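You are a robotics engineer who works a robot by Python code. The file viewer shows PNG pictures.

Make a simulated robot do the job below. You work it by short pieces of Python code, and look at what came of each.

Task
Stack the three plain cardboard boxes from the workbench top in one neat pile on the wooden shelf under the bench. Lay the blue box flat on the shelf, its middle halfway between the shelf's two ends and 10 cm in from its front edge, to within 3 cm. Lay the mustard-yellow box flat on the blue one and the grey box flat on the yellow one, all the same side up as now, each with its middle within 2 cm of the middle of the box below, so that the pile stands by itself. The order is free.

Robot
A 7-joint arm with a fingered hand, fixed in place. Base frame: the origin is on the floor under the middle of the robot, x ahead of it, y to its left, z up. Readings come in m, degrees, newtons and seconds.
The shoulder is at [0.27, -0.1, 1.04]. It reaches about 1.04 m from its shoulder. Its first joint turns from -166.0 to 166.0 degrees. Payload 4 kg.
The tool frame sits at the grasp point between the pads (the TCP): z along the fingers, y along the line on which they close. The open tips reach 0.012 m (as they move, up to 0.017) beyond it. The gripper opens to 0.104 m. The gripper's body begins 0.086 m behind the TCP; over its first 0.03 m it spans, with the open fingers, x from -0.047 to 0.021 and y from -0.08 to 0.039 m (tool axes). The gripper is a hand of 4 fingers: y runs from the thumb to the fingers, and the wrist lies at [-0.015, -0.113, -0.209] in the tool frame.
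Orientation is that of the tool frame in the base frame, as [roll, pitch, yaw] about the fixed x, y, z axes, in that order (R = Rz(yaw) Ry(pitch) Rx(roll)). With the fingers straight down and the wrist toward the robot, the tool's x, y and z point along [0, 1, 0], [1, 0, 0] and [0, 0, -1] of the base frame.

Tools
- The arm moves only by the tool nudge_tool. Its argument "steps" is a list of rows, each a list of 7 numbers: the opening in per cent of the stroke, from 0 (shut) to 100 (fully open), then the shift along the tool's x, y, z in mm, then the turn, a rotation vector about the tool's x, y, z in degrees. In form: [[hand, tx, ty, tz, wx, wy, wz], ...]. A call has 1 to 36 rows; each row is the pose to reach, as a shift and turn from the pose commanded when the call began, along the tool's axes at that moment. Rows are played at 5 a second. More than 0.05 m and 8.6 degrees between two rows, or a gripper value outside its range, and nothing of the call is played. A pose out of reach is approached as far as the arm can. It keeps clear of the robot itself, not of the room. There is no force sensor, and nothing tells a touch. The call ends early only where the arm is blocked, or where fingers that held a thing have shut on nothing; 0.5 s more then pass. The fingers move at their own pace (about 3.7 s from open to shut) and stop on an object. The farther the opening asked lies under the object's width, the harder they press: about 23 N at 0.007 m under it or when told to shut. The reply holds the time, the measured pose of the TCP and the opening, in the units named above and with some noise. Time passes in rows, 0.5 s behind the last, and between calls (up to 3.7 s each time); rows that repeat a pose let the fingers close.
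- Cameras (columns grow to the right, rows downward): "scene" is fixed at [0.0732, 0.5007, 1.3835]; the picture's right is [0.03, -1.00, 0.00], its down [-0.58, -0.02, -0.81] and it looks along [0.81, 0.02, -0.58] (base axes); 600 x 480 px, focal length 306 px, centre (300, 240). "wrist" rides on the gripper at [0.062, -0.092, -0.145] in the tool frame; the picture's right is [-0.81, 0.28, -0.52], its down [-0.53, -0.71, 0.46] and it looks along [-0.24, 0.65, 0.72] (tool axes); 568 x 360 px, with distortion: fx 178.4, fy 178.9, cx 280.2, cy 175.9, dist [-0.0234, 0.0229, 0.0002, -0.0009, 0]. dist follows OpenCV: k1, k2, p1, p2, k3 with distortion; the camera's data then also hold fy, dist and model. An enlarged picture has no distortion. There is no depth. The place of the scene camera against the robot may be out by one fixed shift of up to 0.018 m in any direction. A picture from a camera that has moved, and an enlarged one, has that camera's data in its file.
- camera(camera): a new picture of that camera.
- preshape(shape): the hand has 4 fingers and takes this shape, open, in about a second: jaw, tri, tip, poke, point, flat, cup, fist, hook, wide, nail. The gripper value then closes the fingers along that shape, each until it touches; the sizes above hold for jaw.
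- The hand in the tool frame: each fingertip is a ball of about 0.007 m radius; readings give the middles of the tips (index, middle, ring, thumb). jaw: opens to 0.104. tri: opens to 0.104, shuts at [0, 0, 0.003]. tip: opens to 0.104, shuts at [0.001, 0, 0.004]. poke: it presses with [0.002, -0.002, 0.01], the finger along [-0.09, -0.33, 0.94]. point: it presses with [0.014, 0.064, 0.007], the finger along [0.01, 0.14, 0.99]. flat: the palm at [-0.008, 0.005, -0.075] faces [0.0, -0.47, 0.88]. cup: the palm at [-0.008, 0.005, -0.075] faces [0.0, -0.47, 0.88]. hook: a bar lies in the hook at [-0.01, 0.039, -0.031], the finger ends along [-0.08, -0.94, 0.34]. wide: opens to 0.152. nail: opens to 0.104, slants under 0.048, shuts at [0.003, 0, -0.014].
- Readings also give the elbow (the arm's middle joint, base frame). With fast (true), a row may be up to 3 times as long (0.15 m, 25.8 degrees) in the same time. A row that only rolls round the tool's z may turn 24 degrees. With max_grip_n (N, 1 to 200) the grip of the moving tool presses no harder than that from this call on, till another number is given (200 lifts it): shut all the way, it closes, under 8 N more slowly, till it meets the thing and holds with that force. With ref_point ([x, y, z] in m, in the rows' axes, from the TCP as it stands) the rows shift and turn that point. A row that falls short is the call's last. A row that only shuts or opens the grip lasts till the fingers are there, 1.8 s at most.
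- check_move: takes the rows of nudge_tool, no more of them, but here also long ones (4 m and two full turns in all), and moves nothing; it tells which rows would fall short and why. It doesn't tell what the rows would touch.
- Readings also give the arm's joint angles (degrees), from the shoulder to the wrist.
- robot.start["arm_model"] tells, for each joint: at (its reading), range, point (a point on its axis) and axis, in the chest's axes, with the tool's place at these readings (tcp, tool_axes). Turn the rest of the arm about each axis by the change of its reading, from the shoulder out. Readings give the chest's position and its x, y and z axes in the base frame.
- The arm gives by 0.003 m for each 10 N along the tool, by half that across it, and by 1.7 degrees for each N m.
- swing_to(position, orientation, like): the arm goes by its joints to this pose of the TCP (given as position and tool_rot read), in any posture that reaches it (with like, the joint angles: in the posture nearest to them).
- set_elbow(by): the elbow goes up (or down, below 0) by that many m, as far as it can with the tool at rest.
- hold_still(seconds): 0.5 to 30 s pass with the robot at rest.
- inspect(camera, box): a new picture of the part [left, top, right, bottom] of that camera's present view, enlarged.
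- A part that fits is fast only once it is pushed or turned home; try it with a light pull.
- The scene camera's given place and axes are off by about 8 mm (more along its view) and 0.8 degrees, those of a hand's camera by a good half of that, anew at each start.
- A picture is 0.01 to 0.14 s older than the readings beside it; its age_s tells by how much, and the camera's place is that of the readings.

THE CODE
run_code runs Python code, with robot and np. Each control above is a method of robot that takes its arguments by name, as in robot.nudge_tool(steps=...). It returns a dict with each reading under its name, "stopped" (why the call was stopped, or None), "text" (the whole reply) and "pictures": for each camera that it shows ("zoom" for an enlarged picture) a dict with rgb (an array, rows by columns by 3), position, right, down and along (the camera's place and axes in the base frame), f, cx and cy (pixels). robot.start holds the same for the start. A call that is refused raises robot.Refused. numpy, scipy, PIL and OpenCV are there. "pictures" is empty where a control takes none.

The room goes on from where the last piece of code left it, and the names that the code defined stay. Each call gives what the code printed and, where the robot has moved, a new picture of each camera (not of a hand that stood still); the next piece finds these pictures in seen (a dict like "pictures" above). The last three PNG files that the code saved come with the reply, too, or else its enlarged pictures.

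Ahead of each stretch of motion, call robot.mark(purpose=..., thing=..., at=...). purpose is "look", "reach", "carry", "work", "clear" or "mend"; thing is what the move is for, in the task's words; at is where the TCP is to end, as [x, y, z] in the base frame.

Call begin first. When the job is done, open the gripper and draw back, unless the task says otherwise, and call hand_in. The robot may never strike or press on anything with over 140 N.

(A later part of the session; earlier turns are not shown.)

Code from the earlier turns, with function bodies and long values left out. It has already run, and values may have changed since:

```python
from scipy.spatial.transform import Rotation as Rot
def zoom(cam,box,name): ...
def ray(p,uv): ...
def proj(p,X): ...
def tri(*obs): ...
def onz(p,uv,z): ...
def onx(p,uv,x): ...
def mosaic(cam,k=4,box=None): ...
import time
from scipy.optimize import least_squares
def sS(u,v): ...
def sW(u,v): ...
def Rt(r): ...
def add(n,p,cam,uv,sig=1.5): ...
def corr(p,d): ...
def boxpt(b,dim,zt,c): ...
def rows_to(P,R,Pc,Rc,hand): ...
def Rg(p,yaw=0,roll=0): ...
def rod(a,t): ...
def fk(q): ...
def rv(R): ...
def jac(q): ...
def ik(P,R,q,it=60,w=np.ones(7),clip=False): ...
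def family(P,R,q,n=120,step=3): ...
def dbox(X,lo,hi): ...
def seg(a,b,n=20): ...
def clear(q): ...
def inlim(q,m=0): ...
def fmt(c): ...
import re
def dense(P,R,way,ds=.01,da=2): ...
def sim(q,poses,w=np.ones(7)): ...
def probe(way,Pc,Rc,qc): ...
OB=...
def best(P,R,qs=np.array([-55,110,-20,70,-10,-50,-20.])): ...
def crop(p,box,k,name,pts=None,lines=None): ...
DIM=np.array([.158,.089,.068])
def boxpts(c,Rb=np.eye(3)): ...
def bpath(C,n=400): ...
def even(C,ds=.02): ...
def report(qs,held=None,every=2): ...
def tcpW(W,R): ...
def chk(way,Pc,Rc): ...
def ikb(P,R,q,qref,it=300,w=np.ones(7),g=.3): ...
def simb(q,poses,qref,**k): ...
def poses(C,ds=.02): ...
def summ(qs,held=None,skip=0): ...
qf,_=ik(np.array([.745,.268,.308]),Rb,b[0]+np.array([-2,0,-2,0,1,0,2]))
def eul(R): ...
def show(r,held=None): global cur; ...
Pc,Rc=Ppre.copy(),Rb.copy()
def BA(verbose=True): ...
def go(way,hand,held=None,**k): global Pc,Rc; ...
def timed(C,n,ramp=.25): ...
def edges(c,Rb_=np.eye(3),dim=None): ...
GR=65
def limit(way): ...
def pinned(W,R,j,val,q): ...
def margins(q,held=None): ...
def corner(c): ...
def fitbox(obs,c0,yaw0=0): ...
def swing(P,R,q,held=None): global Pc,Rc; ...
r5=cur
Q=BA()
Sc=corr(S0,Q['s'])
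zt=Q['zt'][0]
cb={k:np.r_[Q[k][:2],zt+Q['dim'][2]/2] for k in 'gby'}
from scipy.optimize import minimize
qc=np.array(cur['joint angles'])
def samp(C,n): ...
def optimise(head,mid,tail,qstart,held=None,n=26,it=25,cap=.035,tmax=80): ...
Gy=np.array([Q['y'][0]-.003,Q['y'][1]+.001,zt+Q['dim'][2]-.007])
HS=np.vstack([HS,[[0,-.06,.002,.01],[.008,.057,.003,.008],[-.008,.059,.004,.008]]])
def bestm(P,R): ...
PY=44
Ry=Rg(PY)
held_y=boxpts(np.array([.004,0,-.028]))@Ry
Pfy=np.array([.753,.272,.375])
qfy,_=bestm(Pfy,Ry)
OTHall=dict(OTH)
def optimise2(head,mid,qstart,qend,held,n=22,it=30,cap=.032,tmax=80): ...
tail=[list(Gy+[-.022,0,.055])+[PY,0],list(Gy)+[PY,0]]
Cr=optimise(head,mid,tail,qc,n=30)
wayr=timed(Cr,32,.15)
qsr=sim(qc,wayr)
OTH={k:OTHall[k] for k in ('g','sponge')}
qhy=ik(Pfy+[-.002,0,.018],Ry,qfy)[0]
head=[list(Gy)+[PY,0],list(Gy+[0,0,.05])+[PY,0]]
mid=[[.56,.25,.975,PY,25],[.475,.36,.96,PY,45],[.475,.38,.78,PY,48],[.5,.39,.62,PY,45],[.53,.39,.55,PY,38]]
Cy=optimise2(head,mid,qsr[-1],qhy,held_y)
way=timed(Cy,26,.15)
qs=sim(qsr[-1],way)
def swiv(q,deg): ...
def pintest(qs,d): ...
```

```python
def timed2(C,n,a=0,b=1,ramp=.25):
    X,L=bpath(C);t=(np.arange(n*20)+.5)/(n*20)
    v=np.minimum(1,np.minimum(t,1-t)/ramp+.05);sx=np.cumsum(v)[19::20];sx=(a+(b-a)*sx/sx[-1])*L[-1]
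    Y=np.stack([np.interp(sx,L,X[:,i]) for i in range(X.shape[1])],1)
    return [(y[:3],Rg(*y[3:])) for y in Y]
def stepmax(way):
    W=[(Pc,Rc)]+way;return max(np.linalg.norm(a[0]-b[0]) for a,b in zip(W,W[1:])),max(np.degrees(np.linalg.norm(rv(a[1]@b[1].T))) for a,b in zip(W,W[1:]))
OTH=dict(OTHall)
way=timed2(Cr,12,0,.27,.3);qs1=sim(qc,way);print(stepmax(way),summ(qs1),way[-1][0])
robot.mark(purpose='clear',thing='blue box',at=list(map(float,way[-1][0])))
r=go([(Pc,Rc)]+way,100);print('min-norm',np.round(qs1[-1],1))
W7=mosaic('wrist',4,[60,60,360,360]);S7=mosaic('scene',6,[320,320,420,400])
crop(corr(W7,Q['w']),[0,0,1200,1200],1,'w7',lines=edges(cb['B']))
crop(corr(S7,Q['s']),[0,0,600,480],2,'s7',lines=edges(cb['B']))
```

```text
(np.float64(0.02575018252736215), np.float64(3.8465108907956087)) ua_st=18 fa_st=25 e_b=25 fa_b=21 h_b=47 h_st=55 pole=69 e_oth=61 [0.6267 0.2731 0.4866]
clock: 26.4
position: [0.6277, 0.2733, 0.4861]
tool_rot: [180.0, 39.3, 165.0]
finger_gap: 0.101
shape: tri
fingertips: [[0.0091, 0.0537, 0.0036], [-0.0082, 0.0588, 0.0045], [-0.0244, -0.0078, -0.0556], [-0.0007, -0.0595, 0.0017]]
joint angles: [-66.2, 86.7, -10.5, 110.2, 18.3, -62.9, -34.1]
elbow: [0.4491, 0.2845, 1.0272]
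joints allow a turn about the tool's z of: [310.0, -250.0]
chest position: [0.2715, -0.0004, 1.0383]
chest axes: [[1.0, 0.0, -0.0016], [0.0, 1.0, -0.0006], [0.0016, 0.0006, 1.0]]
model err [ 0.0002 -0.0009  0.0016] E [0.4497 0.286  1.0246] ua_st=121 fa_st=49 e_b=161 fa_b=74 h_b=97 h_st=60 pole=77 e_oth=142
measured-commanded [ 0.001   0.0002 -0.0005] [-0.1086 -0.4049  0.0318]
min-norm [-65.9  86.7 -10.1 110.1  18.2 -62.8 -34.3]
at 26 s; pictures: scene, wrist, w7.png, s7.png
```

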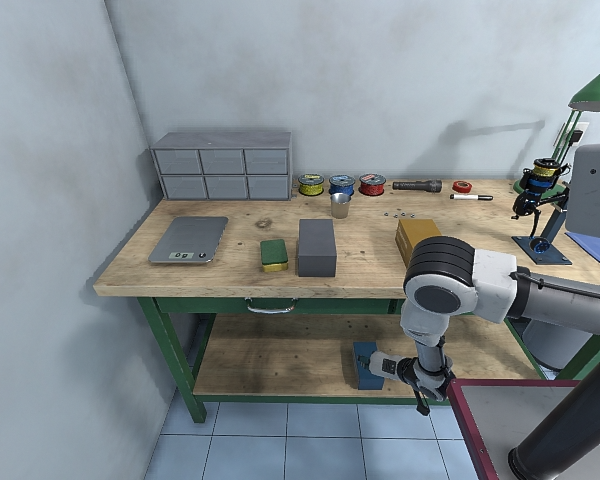

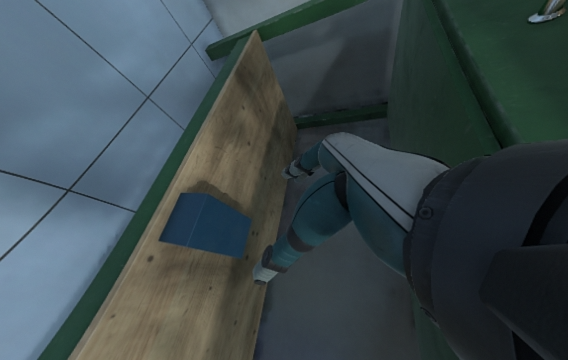

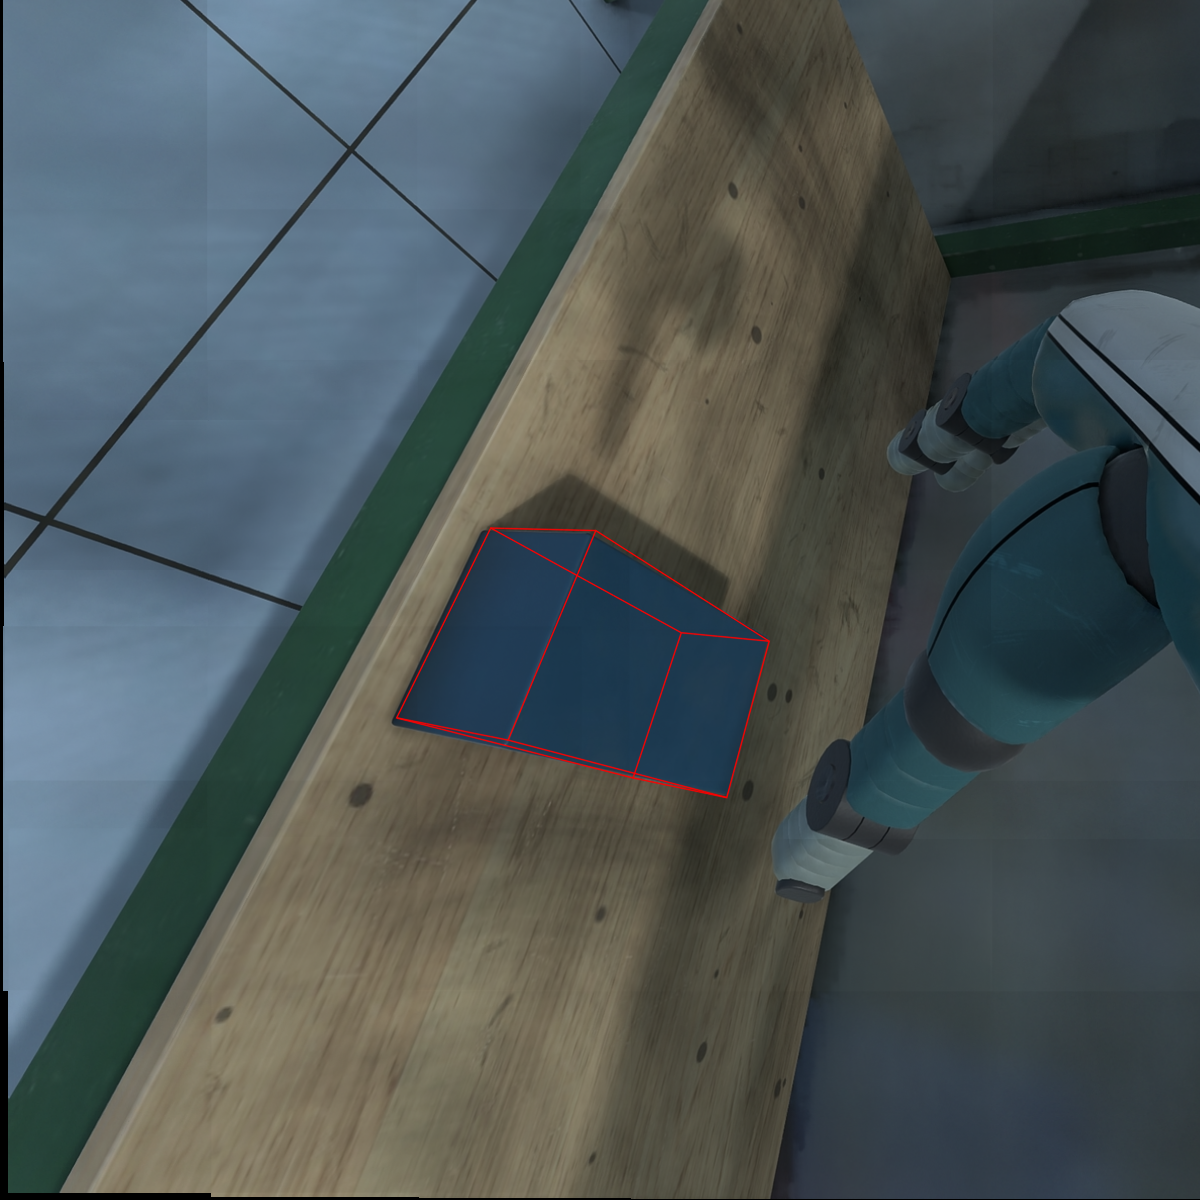

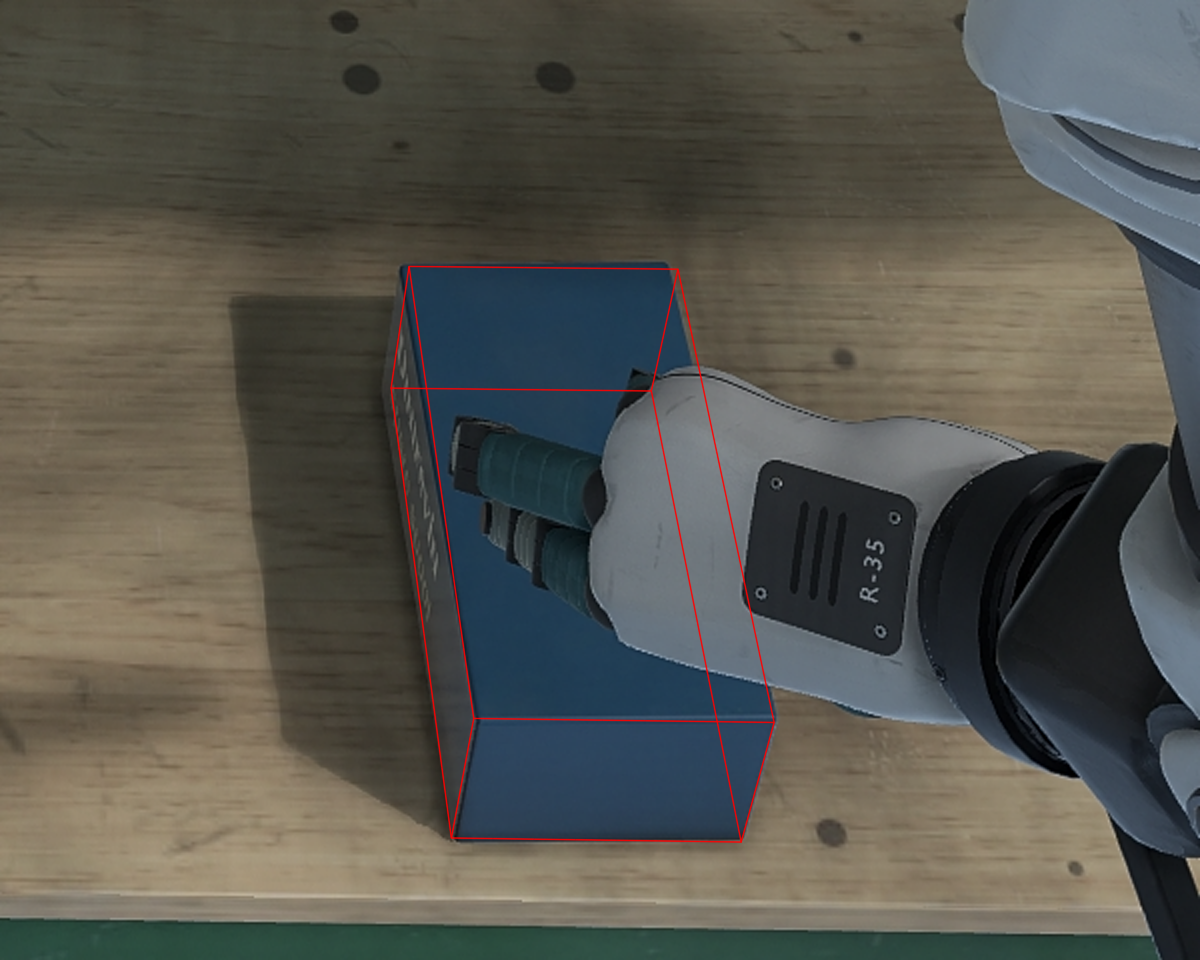

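```python
W7b=mosaic('wrist',4,[360,0,568,200]);W7bc=corr(W7b,Q['w'])
crop(W7bc,[0,0,832,800],1,'w7b',lines=[([.66,.4,.685],[.66,.93,.685]),([.66,.93,.685],[.66,.93,.81])])
S7c=corr(S7,Q['s']);W7c=corr(W7,Q['w'])
obs=[(S7c,c,(u/2-.25,v/2-.25),1) for c,(u,v) in {'bl':(402,264),'br':(669,263),'fl':(473,717),'fr':(773,716),'fl0':(452,841),'fr0':(741,840)}.items()]
print(fitbox(obs,cb['B']))
qc=np.array(cur['joint angles'])
Gy=np.array([Q['y'][0]-.003,Q['y'][1]+.0018,zt+Q['dim'][2]-.007]);Cr[-1,:3]=Gy;Cr[-2,1]=Gy[1];Cr[-3,1]=Gy[1];Cr[-3,0]=.592
way=timed2(Cr,27,.27,1,.22);qsr=sim(qc,way);print(stepmax(way),summ(qsr),np.round(qsr[-1],1),qsr[:,3].max());print(chk(way,Pc,Rc))
for P,R in way[-11:]:
    X=P+HS[:,:3]@R.T;print(np.round(P,4),np.round(eul(R),1),np.round((dbox(X,cb['y']-DIM/2,cb['y']+DIM/2)-HS[:,3])*1e3))
pintest(qsr,3)
```

```text
(array([ 0.7532,  0.2746,  0.2862, -0.1452,  0.504 ,  0.8189]), np.float64(0.8646915522868426))
(np.float64(0.028214574836841103), np.float64(6.785350884381743)) ua_st=125 fa_st=52 e_b=164 fa_b=45 h_b=23 h_st=51 pole=25 e_oth=142 [-48.2  24.1 -16.1 138.9 -22.1 -41.1 -44.6] 142.1670308735075
every row is in reach
[0.5642 0.2297 0.8672] [-180.    15.4 -176.2] [142. 105.  78. 159.  52.  46.  76.  63.  53.  76.  63.]
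[0.5758 0.2236 0.8922] [ 180.    17.7 -176.9] [161. 122.  92. 165.  59.  53.  74.  50.  42.  62.  49.]
[0.591  0.2184 0.9153] [-180.    21.2 -177.7] [179. 139. 106. 169.  68.  65.  76.  39.  28.  45.  33.]
[0.6107 0.2146 0.9351] [-180.    26.  -178.4] [191. 151. 117. 169.  77.  78.  78.  37.  17.  26.  20.]
[0.635  0.2129 0.9491] [-180.    32.3 -179. ] [195. 154. 121. 160.  81.  88.  77.  44.  22.  20.  28.]
[0.6616 0.2129 0.9539] [-180.    39.1 -179.5] [186. 146. 115. 141.  77.  91.  71.  48.  27.  24.  33.]
[0.6828 0.2129 0.9465] [-180.    43.4 -179.8] [167. 129.  99. 118.  65.  82.  57.  40.  20.  17.  27.]
[0.6956 0.2129 0.9338] [-180.    45.3 -179.9] [150. 111.  82. 100.  50.  68.  43.  28.  10.   8.  17.]
[0.7026 0.2129 0.9226] [-180.    45.8 -180. ] [137.  98.  70.  88.  38.  56.  31.  19.   4.   6.  10.]
[0.7062 0.2129 0.9148] [-180.   46. -180.] [129.  90.  62.  82.  31.  49.  23.  13.   4.   6.   8.]
[0.7077 0.2129 0.9114] [180.  46. 180.] [125.  86.  58.  79.  27.  45.  20.  10.   4.   6.   8.]
3 slope -0.25 min [16 39] every row is in reach
at 26 s; pictures: scene, wrist, w7b.png
```

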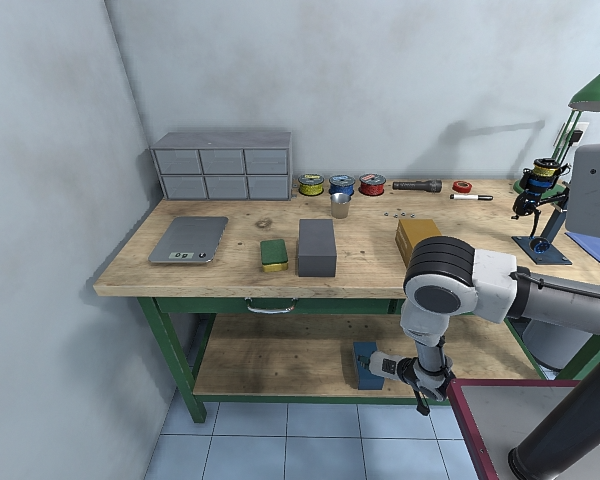

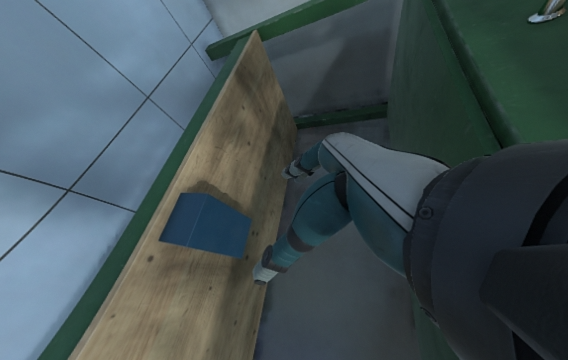

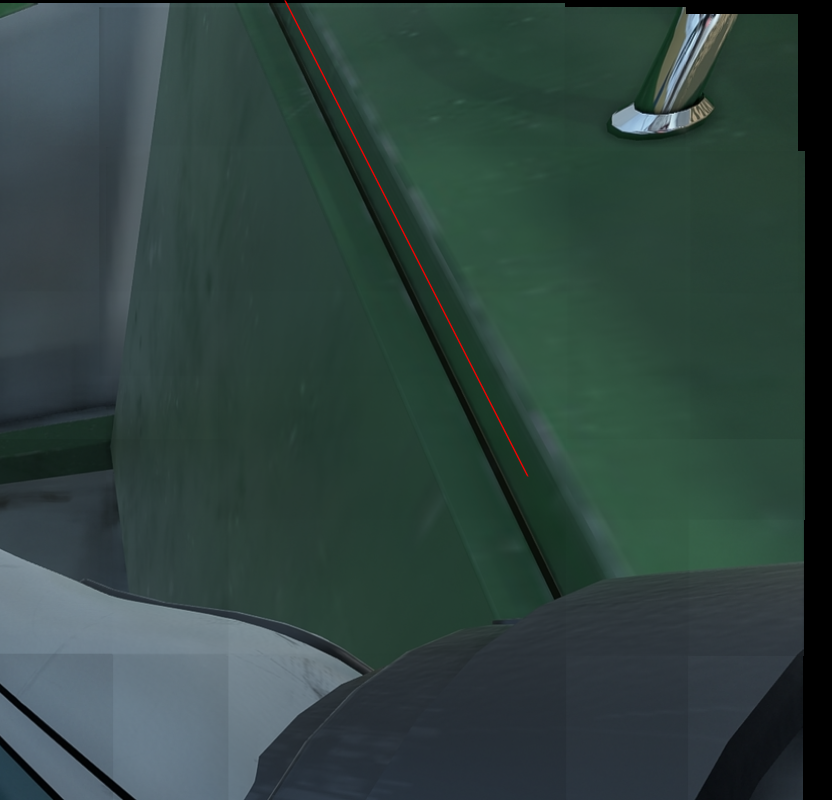

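```python
xs=np.linspace(.62,.68,121);dz=[onx(W7bc,(530,415),x)[2]-onx(Sc,sS(1200,1128),x)[2] for x in xs]
xd=xs[np.argmin(np.abs(dz))];zd=onx(W7bc,(530,415),xd)[2];hb=onx(W7bc,(660,118),xd);print(xd,zd,hb)
OB['drawer']=([xd-.002,-.39,zd-.004],[1.2,.93,.81]);OB['h1']=([xd-.042,.52,hb[2]-.012],[.66,.68,hb[2]+.012]);OB['h2']=([xd-.042,-.14,hb[2]-.012],[.66,.025,hb[2]+.012])
print(summ(qsr));print('blue hover',summ([np.array(r5['joint angles'])]))
assert min(min(margins(q).values()) for q in qsr)>.018
robot.mark(purpose='reach',thing='mustard-yellow box',at=list(map(float,Gy)))
r=go(way,100);print('min-norm',np.round(qsr[-1],1))
W8=mosaic('wrist',4,[130,60,360,320]);S8=mosaic('scene',6,[375,200,475,280])
crop(corr(W8,Q['w']),[0,0,920,1040],1,'w8',lines=edges(cb['y']))
crop(corr(S8,Q['s']),[0,0,600,480],2,'s8',lines=edges(cb['y']))
```

```text
0.6565000000000001 0.6888278671882294 [0.6565 0.5395 0.7494]
ua_st=125 fa_st=52 e_b=164 fa_b=45 h_b=23 h_st=51 pole=25 e_oth=142
blue hover ua_st=29 fa_st=66 e_b=23 fa_b=12 h_b=67 h_st=208 pole=133 e_oth=56
clock: 32.3
position: [0.7074, 0.2119, 0.911]
tool_rot: [-179.6, 45.9, -179.6]
finger_gap: 0.1024
shape: tri
fingertips: [[0.0087, 0.0604, 0.0022], [-0.0082, 0.0588, 0.0045], [-0.0244, -0.0078, -0.0556], [-0.0004, -0.0608, 0.0009]]
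joint angles: [-47.2, 23.6, -15.0, 138.9, -21.9, -40.5, -45.3]
elbow: [0.4168, 0.0436, 1.4164]
joints allow a turn about the tool's z of: [360.0, -30.0]
chest position: [0.2711, -0.0016, 1.039]
chest axes: [[1.0, 0.0, -0.0015], [0.0, 1.0, 0.0002], [0.0015, -0.0002, 1.0]]
model err [0.0006 0.0002 0.0024] E [0.4182 0.0431 1.4125] ua_st=130 fa_st=249 e_b=534 fa_b=181 h_b=47 h_st=187 pole=41 e_oth=497
measured-commanded [-0.0003 -0.001  -0.0004] [-0.2785  0.099   0.1125]
min-norm [-48.2  24.1 -16.1 138.9 -22.1 -41.1 -44.6]
at 32 s; pictures: scene, wrist, w8.png, s8.png
```

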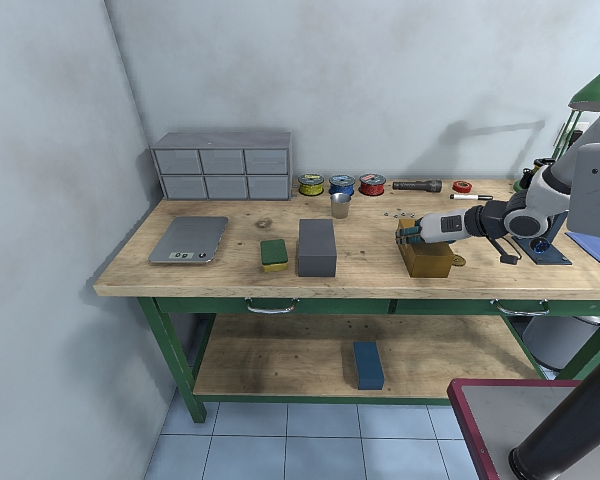

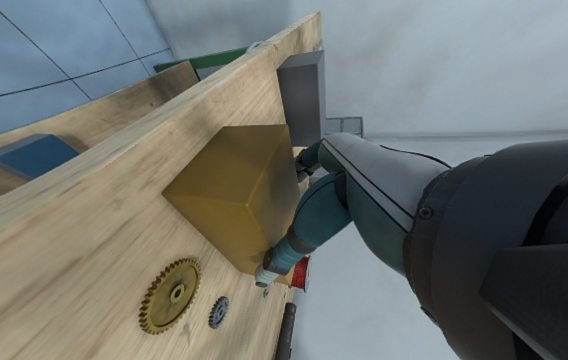

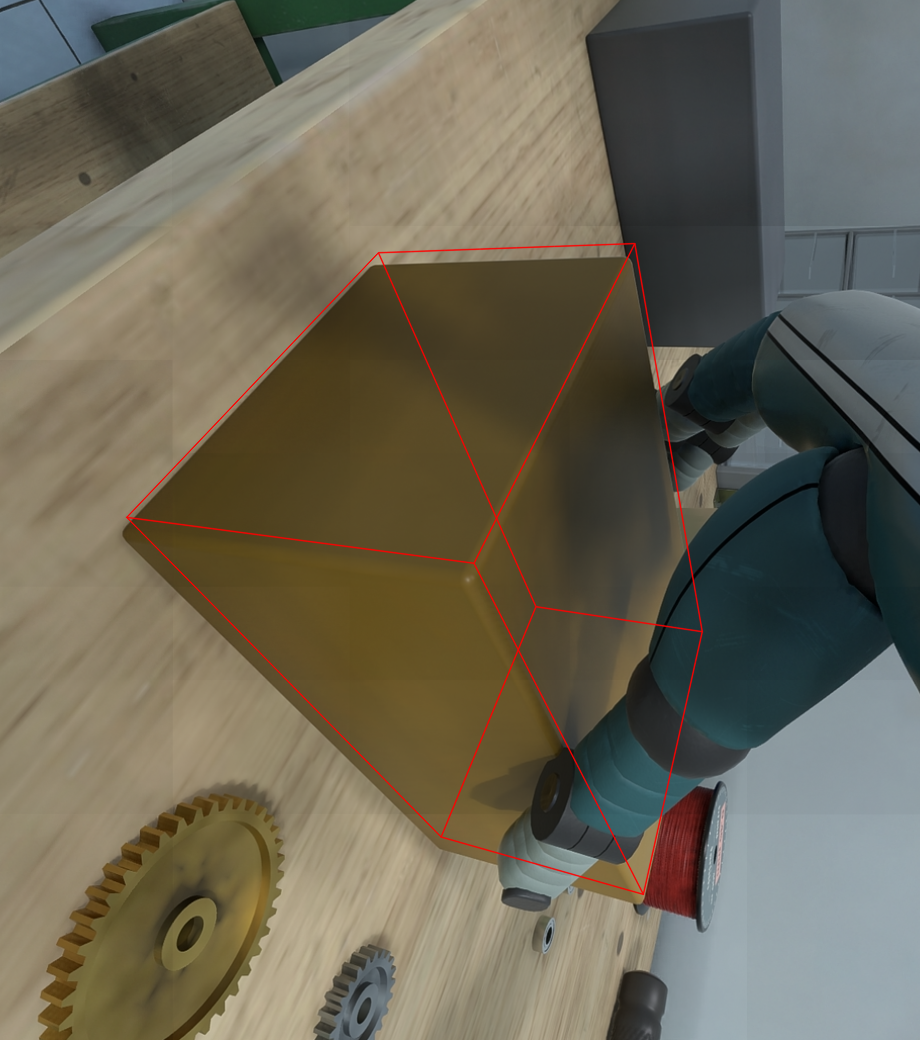

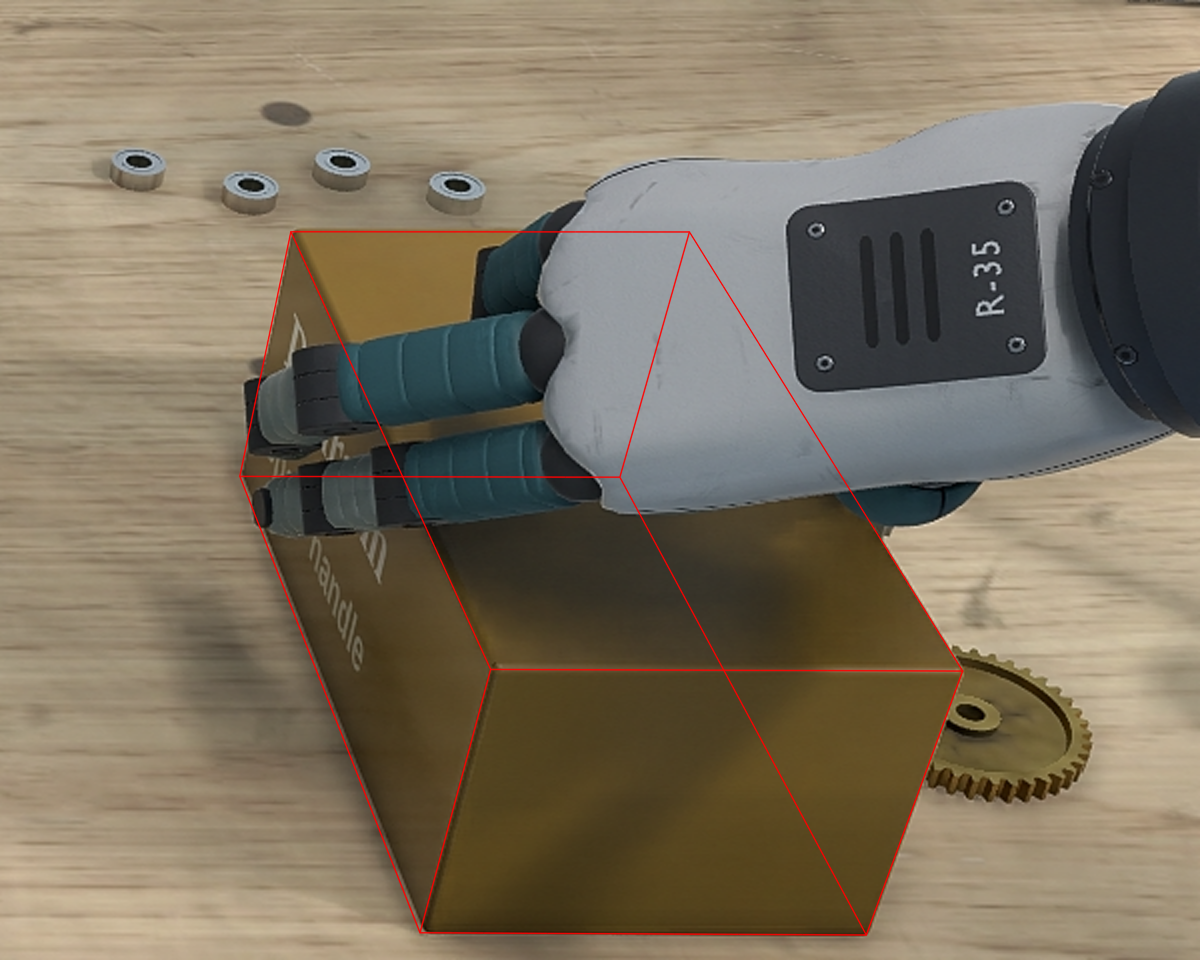

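```python
OTH={k:OTHall[k] for k in ('g','sponge')}
Pg=Pc+[0,-.001,-.0012]
r=go([(Pg,Rc),(Pg,Rc)],[96,GR]);gy=dict(r)
if 0.083<r['finger_gap']<0.099:
    robot.mark(purpose='carry',thing='mustard-yellow box',at=[.753,.273,.375])
    r=go([(Pg+d,Rc) for d in np.array([[0,0,.003],[0,0,.011],[-.001,0,.023],[-.004,0,.033],[-.007,.001,.038]])],GR,held_y)
W9=mosaic('wrist',4,[130,60,360,320]);S9=mosaic('scene',6,[375,200,475,280]);S9b=mosaic('scene',6,[320,320,420,400])
c9=cb['y']+np.array(cur['position'])-gy['position']
crop(corr(W9,Q['w']),[0,0,920,1040],1,'w9',lines=edges(c9))
crop(corr(S9,Q['s']),[0,0,600,480],2,'s9',lines=edges(c9))
```

```text
clock: 33.2
position: [0.7086, 0.2116, 0.911]
tool_rot: [-179.9, 45.9, -179.9]
finger_gap: 0.0965
shape: tri
fingertips: [[0.0083, 0.0549, 0.004], [-0.0082, 0.0528, 0.0055], [-0.0251, -0.007, -0.0592], [-0.0017, -0.0583, 0.0015]]
joint angles: [-47.2, 23.6, -15.0, 138.9, -21.8, -40.6, -45.2]
elbow: [0.4168, 0.0436, 1.4164]
joints allow a turn about the tool's z of: [360.0, -30.0]
chest position: [0.2709, -0.0015, 1.0391]
chest axes: [[1.0, 0.0, -0.0014], [0.0, 1.0, 0.0001], [0.0014, -0.0001, 1.0]]
model err [-0.0004  0.0006  0.0027] E [0.4182 0.0431 1.4125] ua_st=130 fa_st=249 e_b=534 fa_b=181 h_b=47 h_st=187 pole=41 e_oth=599
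measured-commanded [ 0.0009 -0.0003  0.0008] [-0.0696  0.0999  0.0281]
clock: 34.5
position: [0.7011, 0.213, 0.9473]
tool_rot: [-179.9, 46.0, -180.0]
finger_gap: 0.0753
shape: tri
fingertips: [[0.008, 0.04, 0.0047], [-0.0092, 0.0402, 0.0043], [-0.0251, -0.007, -0.0592], [0.0003, -0.0358, 0.0048]]
joint angles: [-47.4, 17.7, -14.4, 139.1, -23.1, -34.9, -44.1]
elbow: [0.3907, 0.0151, 1.435]
joints allow a turn about the tool's z of: [360.0, -30.0]
chest position: [0.2711, -0.0016, 1.039]
chest axes: [[1.0, 0.0, -0.0016], [0.0, 1.0, 0.0001], [0.0016, -0.0001, 1.0]]
stopped in row 5: the held thing left the tool; the commanded pose is now the measured one
model err [ 0.0001 -0.0011  0.0011] E [0.3907 0.0149 1.4315] ua_st=130 fa_st=271 e_b=559 fa_b=217 h_b=82 h_st=202 pole=57 box_b=36 box_st=255 others=179 e_oth=639
measured-commanded [ 0.0004  0.0001 -0.0009] [-0.0695  0.     -0.0719]
at 35 s; pictures: scene, wrist, w9.png, s9.png
```

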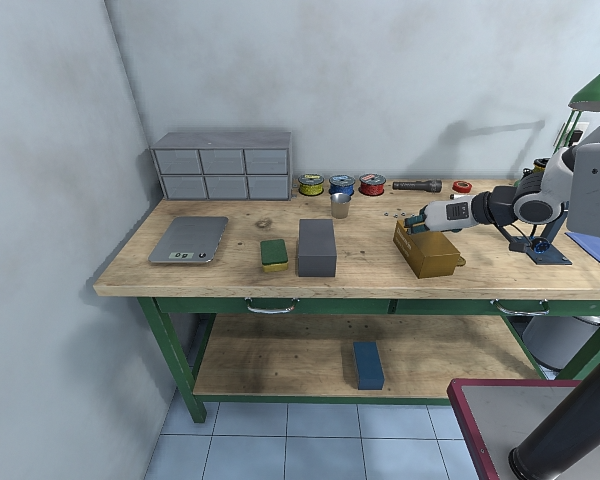

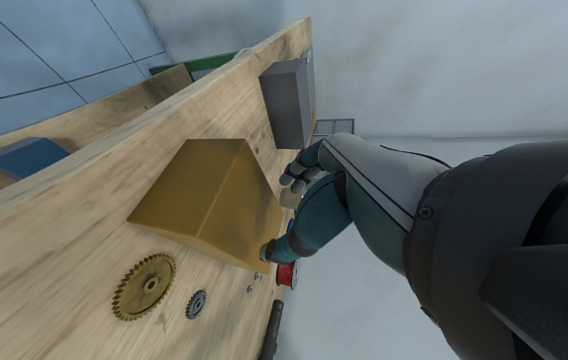

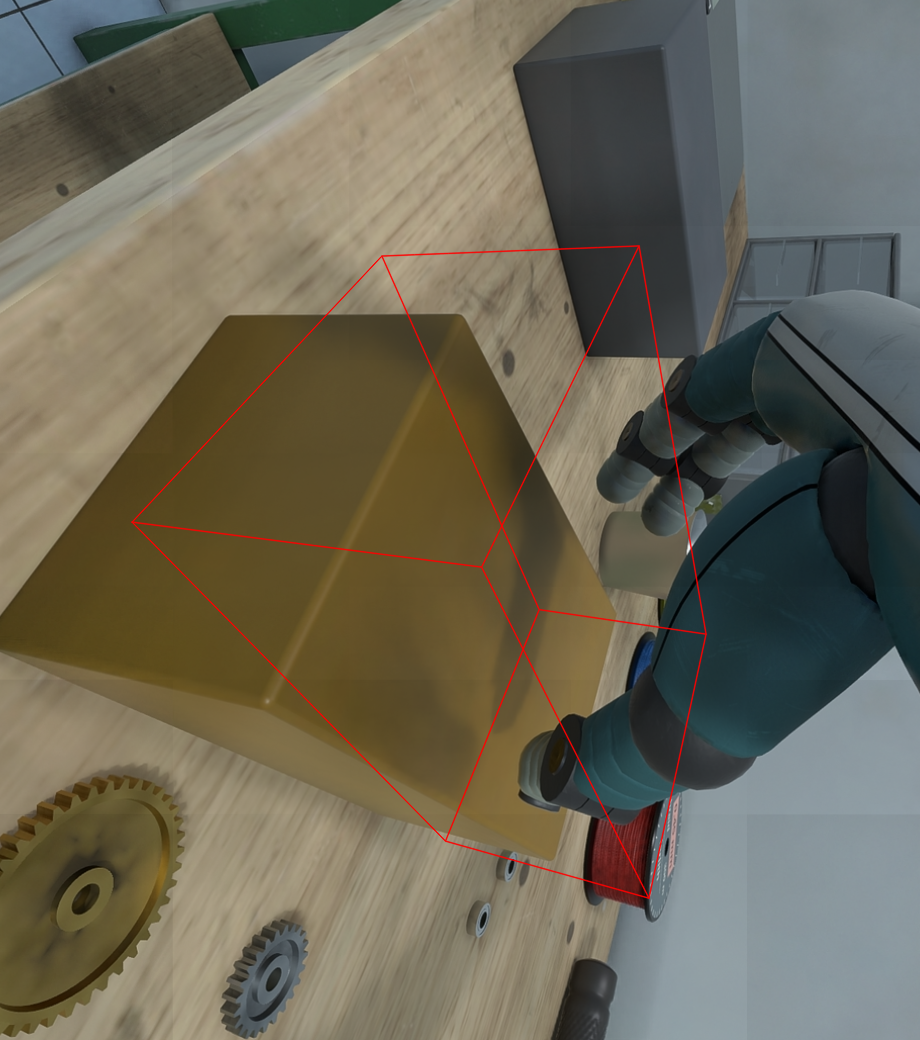

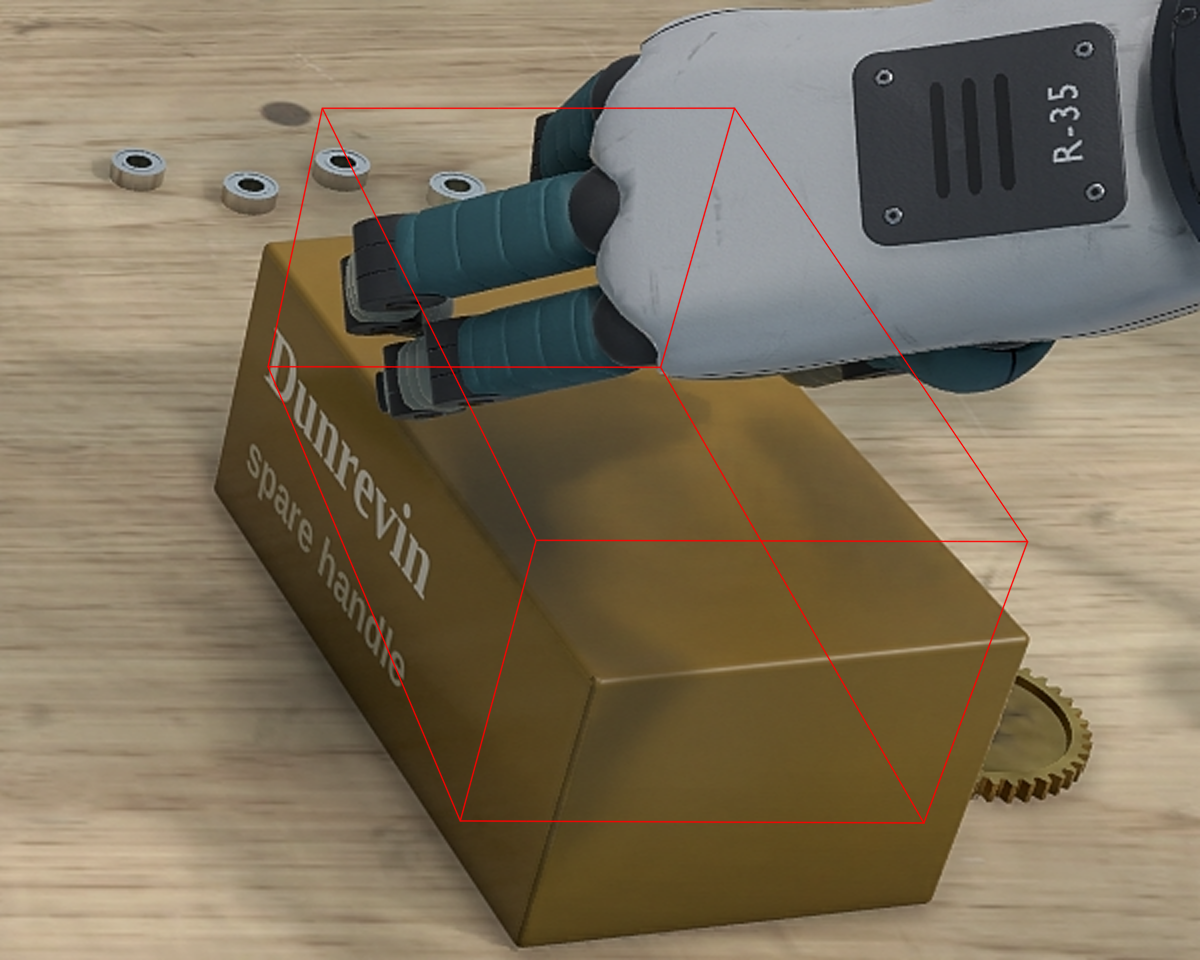

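```python
Pc,Rc=np.array(cur['position']),Rt(cur)
def fitflat(obs,c0,yaw0=0):
    def f(x):
        R=Rot.from_euler('z',x[2],degrees=True).as_matrix()
        return np.concatenate([(proj(p,np.r_[x[:2],c0[2]]+R@corner(c))[0]-np.array(uv)-.5)/sg for p,c,uv,sg in obs])
    so=least_squares(f,np.r_[c0[:2],yaw0],x_scale=[.001,.001,1]);return so.x,np.abs(so.fun).max()
S9c=corr(S9,Q['s']);W9c=corr(W9,Q['w'])
o1=[(S9c,c,(u/2-.25,v/2-.25),1) for c,(u,v) in {'bl':(266,242),'bl0':(214,490),'fl':(595,682),'fr':(1029,636),'fl0':(519,948),'fr0':(932,902)}.items()]
o2=[(W9c,c,uv,3) for c,uv in {'fl':(462,313),'fl0':(227,315),'fr':(268,706),'bl':(617,613),'br':(553,862)}.items()]
print(fitflat(o1,cb['y']),fitflat(o2,cb['y']),fitbox(o2,cb['y']));xy,_=fitflat(o1+o2,cb['y']);print(xy)
xB,e=fitflat(obs,cb['B']);print('blue',xB,e)
PY=50;YW=xy[2];Ry=Rg(PY);Rz=Rot.from_euler('z',YW,degrees=True).as_matrix()
cb['y']=np.r_[xy[:2],cb['y'][2]]
Gy=np.r_[xy[:2],zt+Q['dim'][2]-.0095]+Rz@np.array([-.002,.0005,0])
held_y=boxpts(np.array([.004,0,-.028]))@Ry
qc=np.array(cur['joint angles'])
Pa=Gy+Rz@np.array([-.006,0,.03])
way=[(Pc+(Pa-Pc)*t,Rg(44+6*t,YW*t)) for t in (.08,.25,.45,.65,.82,.94,1)]+[(Pa+(Gy-Pa)*t,Rg(PY,YW)) for t in (.15,.4,.65,.85,.96,1)]
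qsr=sim(qc,way);print(Gy,summ(qsr),np.round(qsr[-1]),chk(way,Pc,Rc))
Pfy=np.array([xB[0]-.003,xB[1],.373]);qfy,_=bestm(Pfy,Ry);qhy=ik(Pfy+[-.002,0,.018],Ry,qfy)[0];print(summ([qfy]),summ([qhy]))
head=[list(Gy)+[PY,YW],list(Gy+[0,0,.055])+[PY,YW]]
mid=[[.58,.26,.965,PY,33],[.485,.32,.97,PY,55],[.485,.31,.79,PY,58],[.53,.36,.63,PY,42],[.55,.42,.47,PY,22]]
Cy=optimise2(head,mid,qsr[-1],qhy,held_y);print(np.round(Cy,3))
w_=timed(Cy,26,.15);qs=sim(qsr[-1],w_);print(summ(qs[2:],held_y));print(summ([qs[-1]+(qhy-qs[-1])*t for t in np.linspace(0,1,12)],held_y))
```

```text
(array([0.7129, 0.206 , 9.3081]), np.float64(1.700827811717673)) (array([0.7132, 0.2055, 9.1944]), np.float64(1.265772411133715)) (array([ 0.713 ,  0.2051,  0.8844, -0.6436,  0.1392,  9.0375]), np.float64(0.5560685285967111))
[0.7131 0.2059 9.292 ]
blue [0.7576 0.2731 0.941 ] 1.6242006646838263
[0.711  0.206  0.9089] ua_st=130 fa_st=272 e_b=528 fa_b=188 h_b=43 h_st=203 pole=58 e_oth=607 [-36.  23. -10. 135. -48. -38. -31.] every row is in reach
ua_st=24 fa_st=37 e_b=61 fa_b=28 h_b=93 h_st=208 pole=101 e_oth=190 ua_st=33 fa_st=41 e_b=65 fa_b=21 h_b=76 h_st=206 pole=98 e_oth=184
margin 31.999999994105227 t 24.581579446792603
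[[ 0.711  0.206  0.909 50.     9.292]
 [ 0.711  0.206  0.964 50.     9.292]
 [ 0.591  0.257  0.936 50.    32.855]
 [ 0.484  0.305  0.971 50.    54.67 ]
 [ 0.48   0.305  0.793 50.    58.904]
 [ 0.536  0.352  0.639 50.    37.513]
 [ 0.548  0.417  0.451 50.    12.639]]
ua_st=107 fa_st=71 e_b=103 fa_b=45 h_b=41 h_st=31 pole=31 box_b=30 box_st=32 others=86 e_oth=182
ua_st=33 fa_st=41 e_b=65 fa_b=21 h_b=76 h_st=31 pole=98 box_b=228 box_st=145 others=393 e_oth=178
at 35 s; pictures: scene, wrist
```

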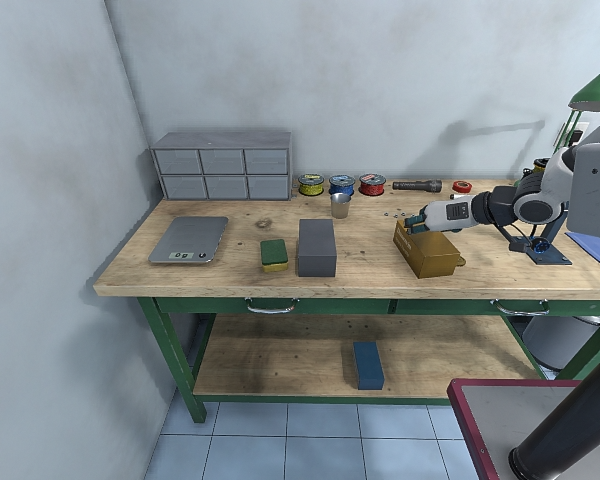

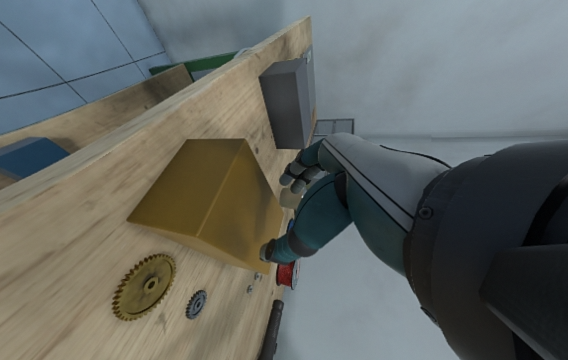

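```python
robot.mark(purpose='mend',thing='mustard-yellow box',at=list(map(float,Gy)))
r=go(way,100);print('min-norm',np.round(qsr[-1],1))
W8=mosaic('wrist',4,[130,60,360,320]);S8=mosaic('scene',6,[375,200,475,280])
crop(corr(W8,Q['w']),[0,0,920,1040],1,'w8',lines=edges(cb['y'],Rz))
crop(corr(S8,Q['s']),[0,0,600,480],2,'s8',lines=edges(cb['y'],Rz))
print([np.round(Rz.T@(np.array(cur['position'])+Rt(cur)@t-cb['y'])-[0,0,.034],4) for t in cur['fingertips']])
```

```text
clock: 37.7
position: [0.7109, 0.206, 0.9101]
tool_rot: [-180.0, 39.9, -170.6]
finger_gap: 0.104
shape: tri
fingertips: [[0.0092, 0.0586, 0.0026], [-0.0096, 0.0591, 0.004], [-0.0244, -0.0071, -0.0549], [-0.0015, -0.0608, 0.0008]]
joint angles: [-35.5, 23.0, -9.5, 135.3, -48.5, -37.6, -30.4]
elbow: [0.4391, 0.0096, 1.4153]
joints allow a turn about the tool's z of: [360.0, -100.0]
chest position: [0.2711, -0.0017, 1.039]
chest axes: [[1.0, 0.0, -0.0015], [0.0, 1.0, 0.0003], [0.0015, -0.0003, 1.0]]
model err [ 0.0008 -0.0022  0.0014] E [0.4394 0.0115 1.4143] ua_st=130 fa_st=285 e_b=530 fa_b=191 h_b=46 h_st=218 pole=69 e_oth=611
measured-commanded [-0.0001 -0.      0.0012] [-0.0162  0.0987  0.108 ]
min-norm [-35.9  23.4  -9.6 135.2 -48.1 -37.9 -30.6]
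[array([-0.0076,  0.0591, -0.0162]), array([ 0.0077,  0.0596, -0.0052]), array([-0.0186, -0.0067,  0.0495]), array([-0.0003, -0.0603, -0.0079])]
at 38 s; pictures: scene, wrist, w8.png, s8.png
```

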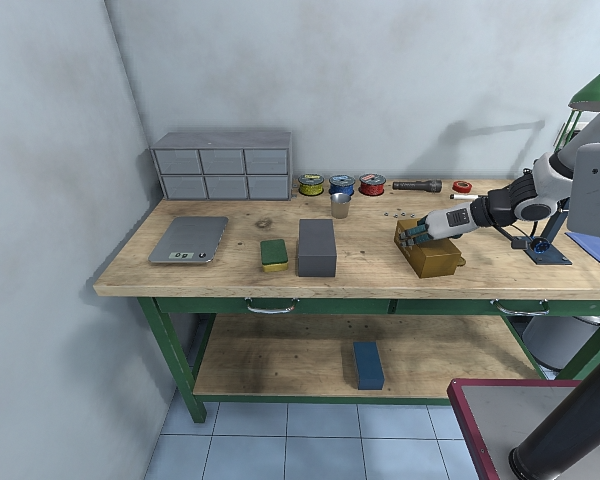

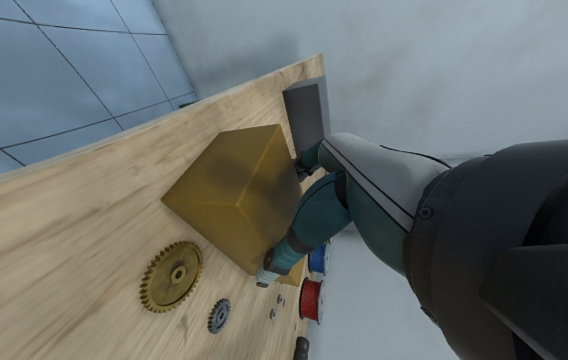

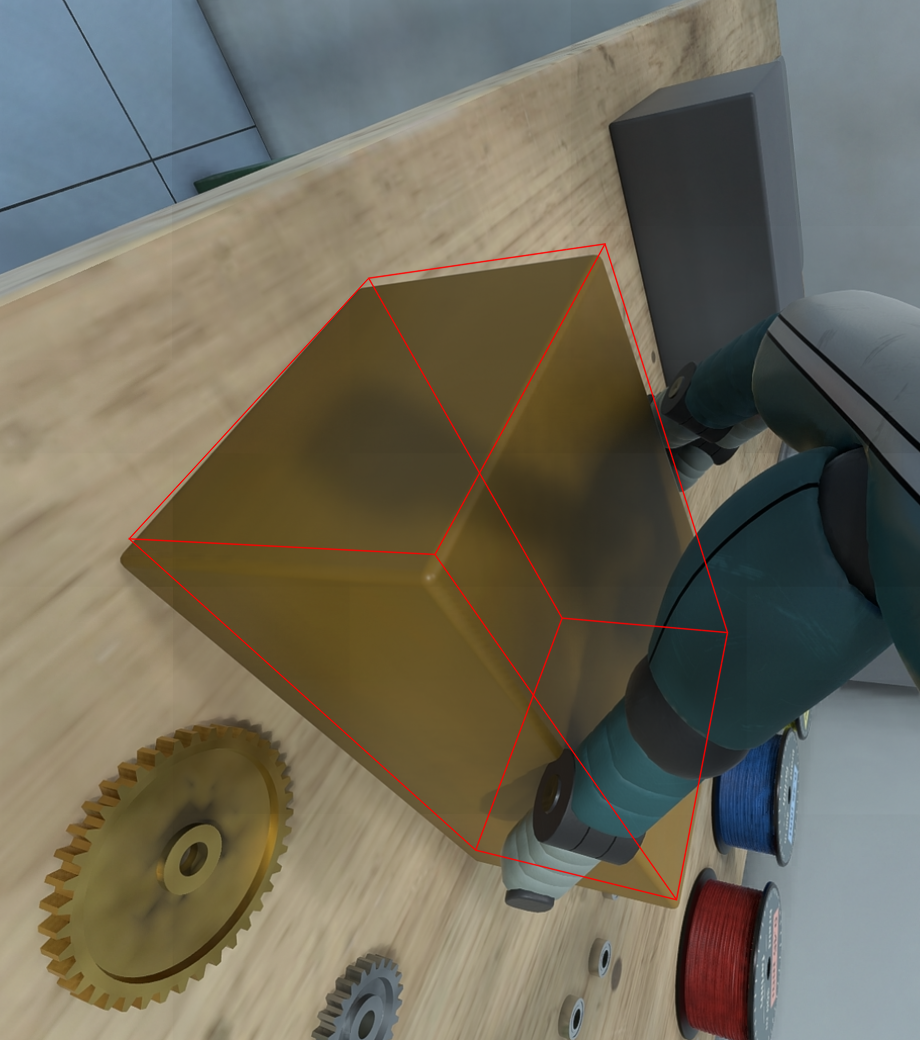

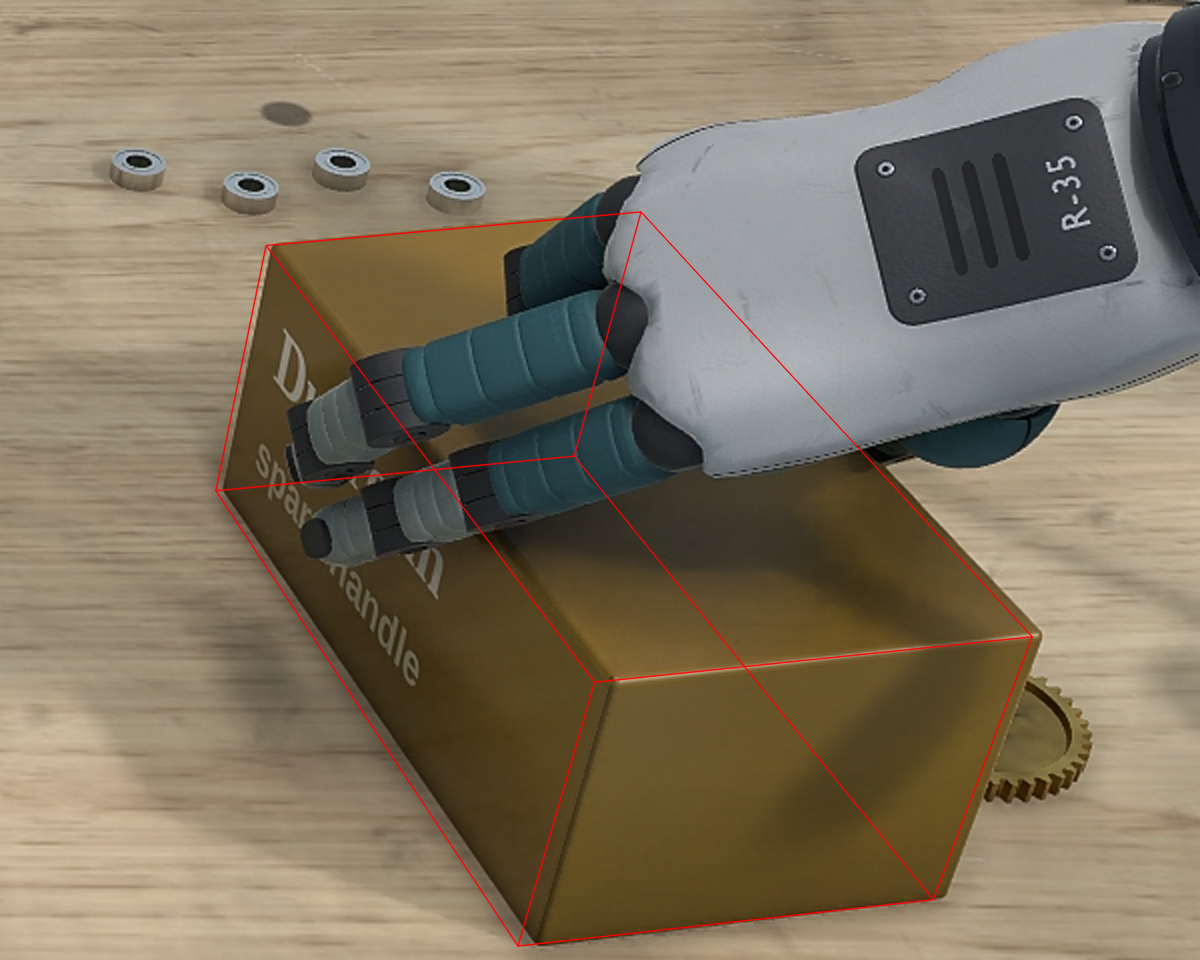

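```python
r=go([(Pc,Rc)]*5,GR);gy=dict(r)
W8=mosaic('wrist',4,[130,60,360,320]);S8=mosaic('scene',6,[375,200,475,280])
crop(corr(W8,Q['w']),[0,0,920,1040],1,'w8',lines=edges(cb['y'],Rz))
crop(corr(S8,Q['s']),[0,0,600,480],2,'s8',lines=edges(cb['y'],Rz))
print([np.round(Rz.T@(np.array(cur['position'])+Rt(cur)@t-cb['y'])-[0,0,.034],4) for t in cur['fingertips']])
```

```text
clock: 39.5
position: [0.7109, 0.2062, 0.9096]
tool_rot: [180.0, 39.9, -170.6]
finger_gap: 0.0843
shape: tri
fingertips: [[0.009, 0.0461, 0.0036], [-0.009, 0.0459, 0.0039], [-0.0252, -0.0052, -0.0653], [-0.0025, -0.051, 0.0029]]
joint angles: [-35.5, 23.1, -9.4, 135.3, -48.5, -37.7, -30.5]
elbow: [0.4403, 0.0127, 1.4159]
joints allow a turn about the tool's z of: [360.0, -100.0]
chest position: [0.2711, -0.0017, 1.039]
chest axes: [[1.0, 0.0, -0.0016], [0.0, 1.0, 0.0003], [0.0016, -0.0003, 1.0]]
model err [ 0.0001 -0.0014  0.0012] E [0.4399 0.0119 1.4139] ua_st=130 fa_st=284 e_b=529 fa_b=190 h_b=45 h_st=217 pole=68 e_oth=610
measured-commanded [-0.0001  0.0002  0.0007] [-0.0162  0.0987  0.108 ]
[array([-0.0068,  0.0468, -0.0173]), array([ 0.0072,  0.0466, -0.006 ]), array([-0.0246, -0.0046,  0.0575]), array([ 0.0018, -0.0503, -0.0094])]
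at 40 s; pictures: scene, wrist, w8.png, s8.png
```

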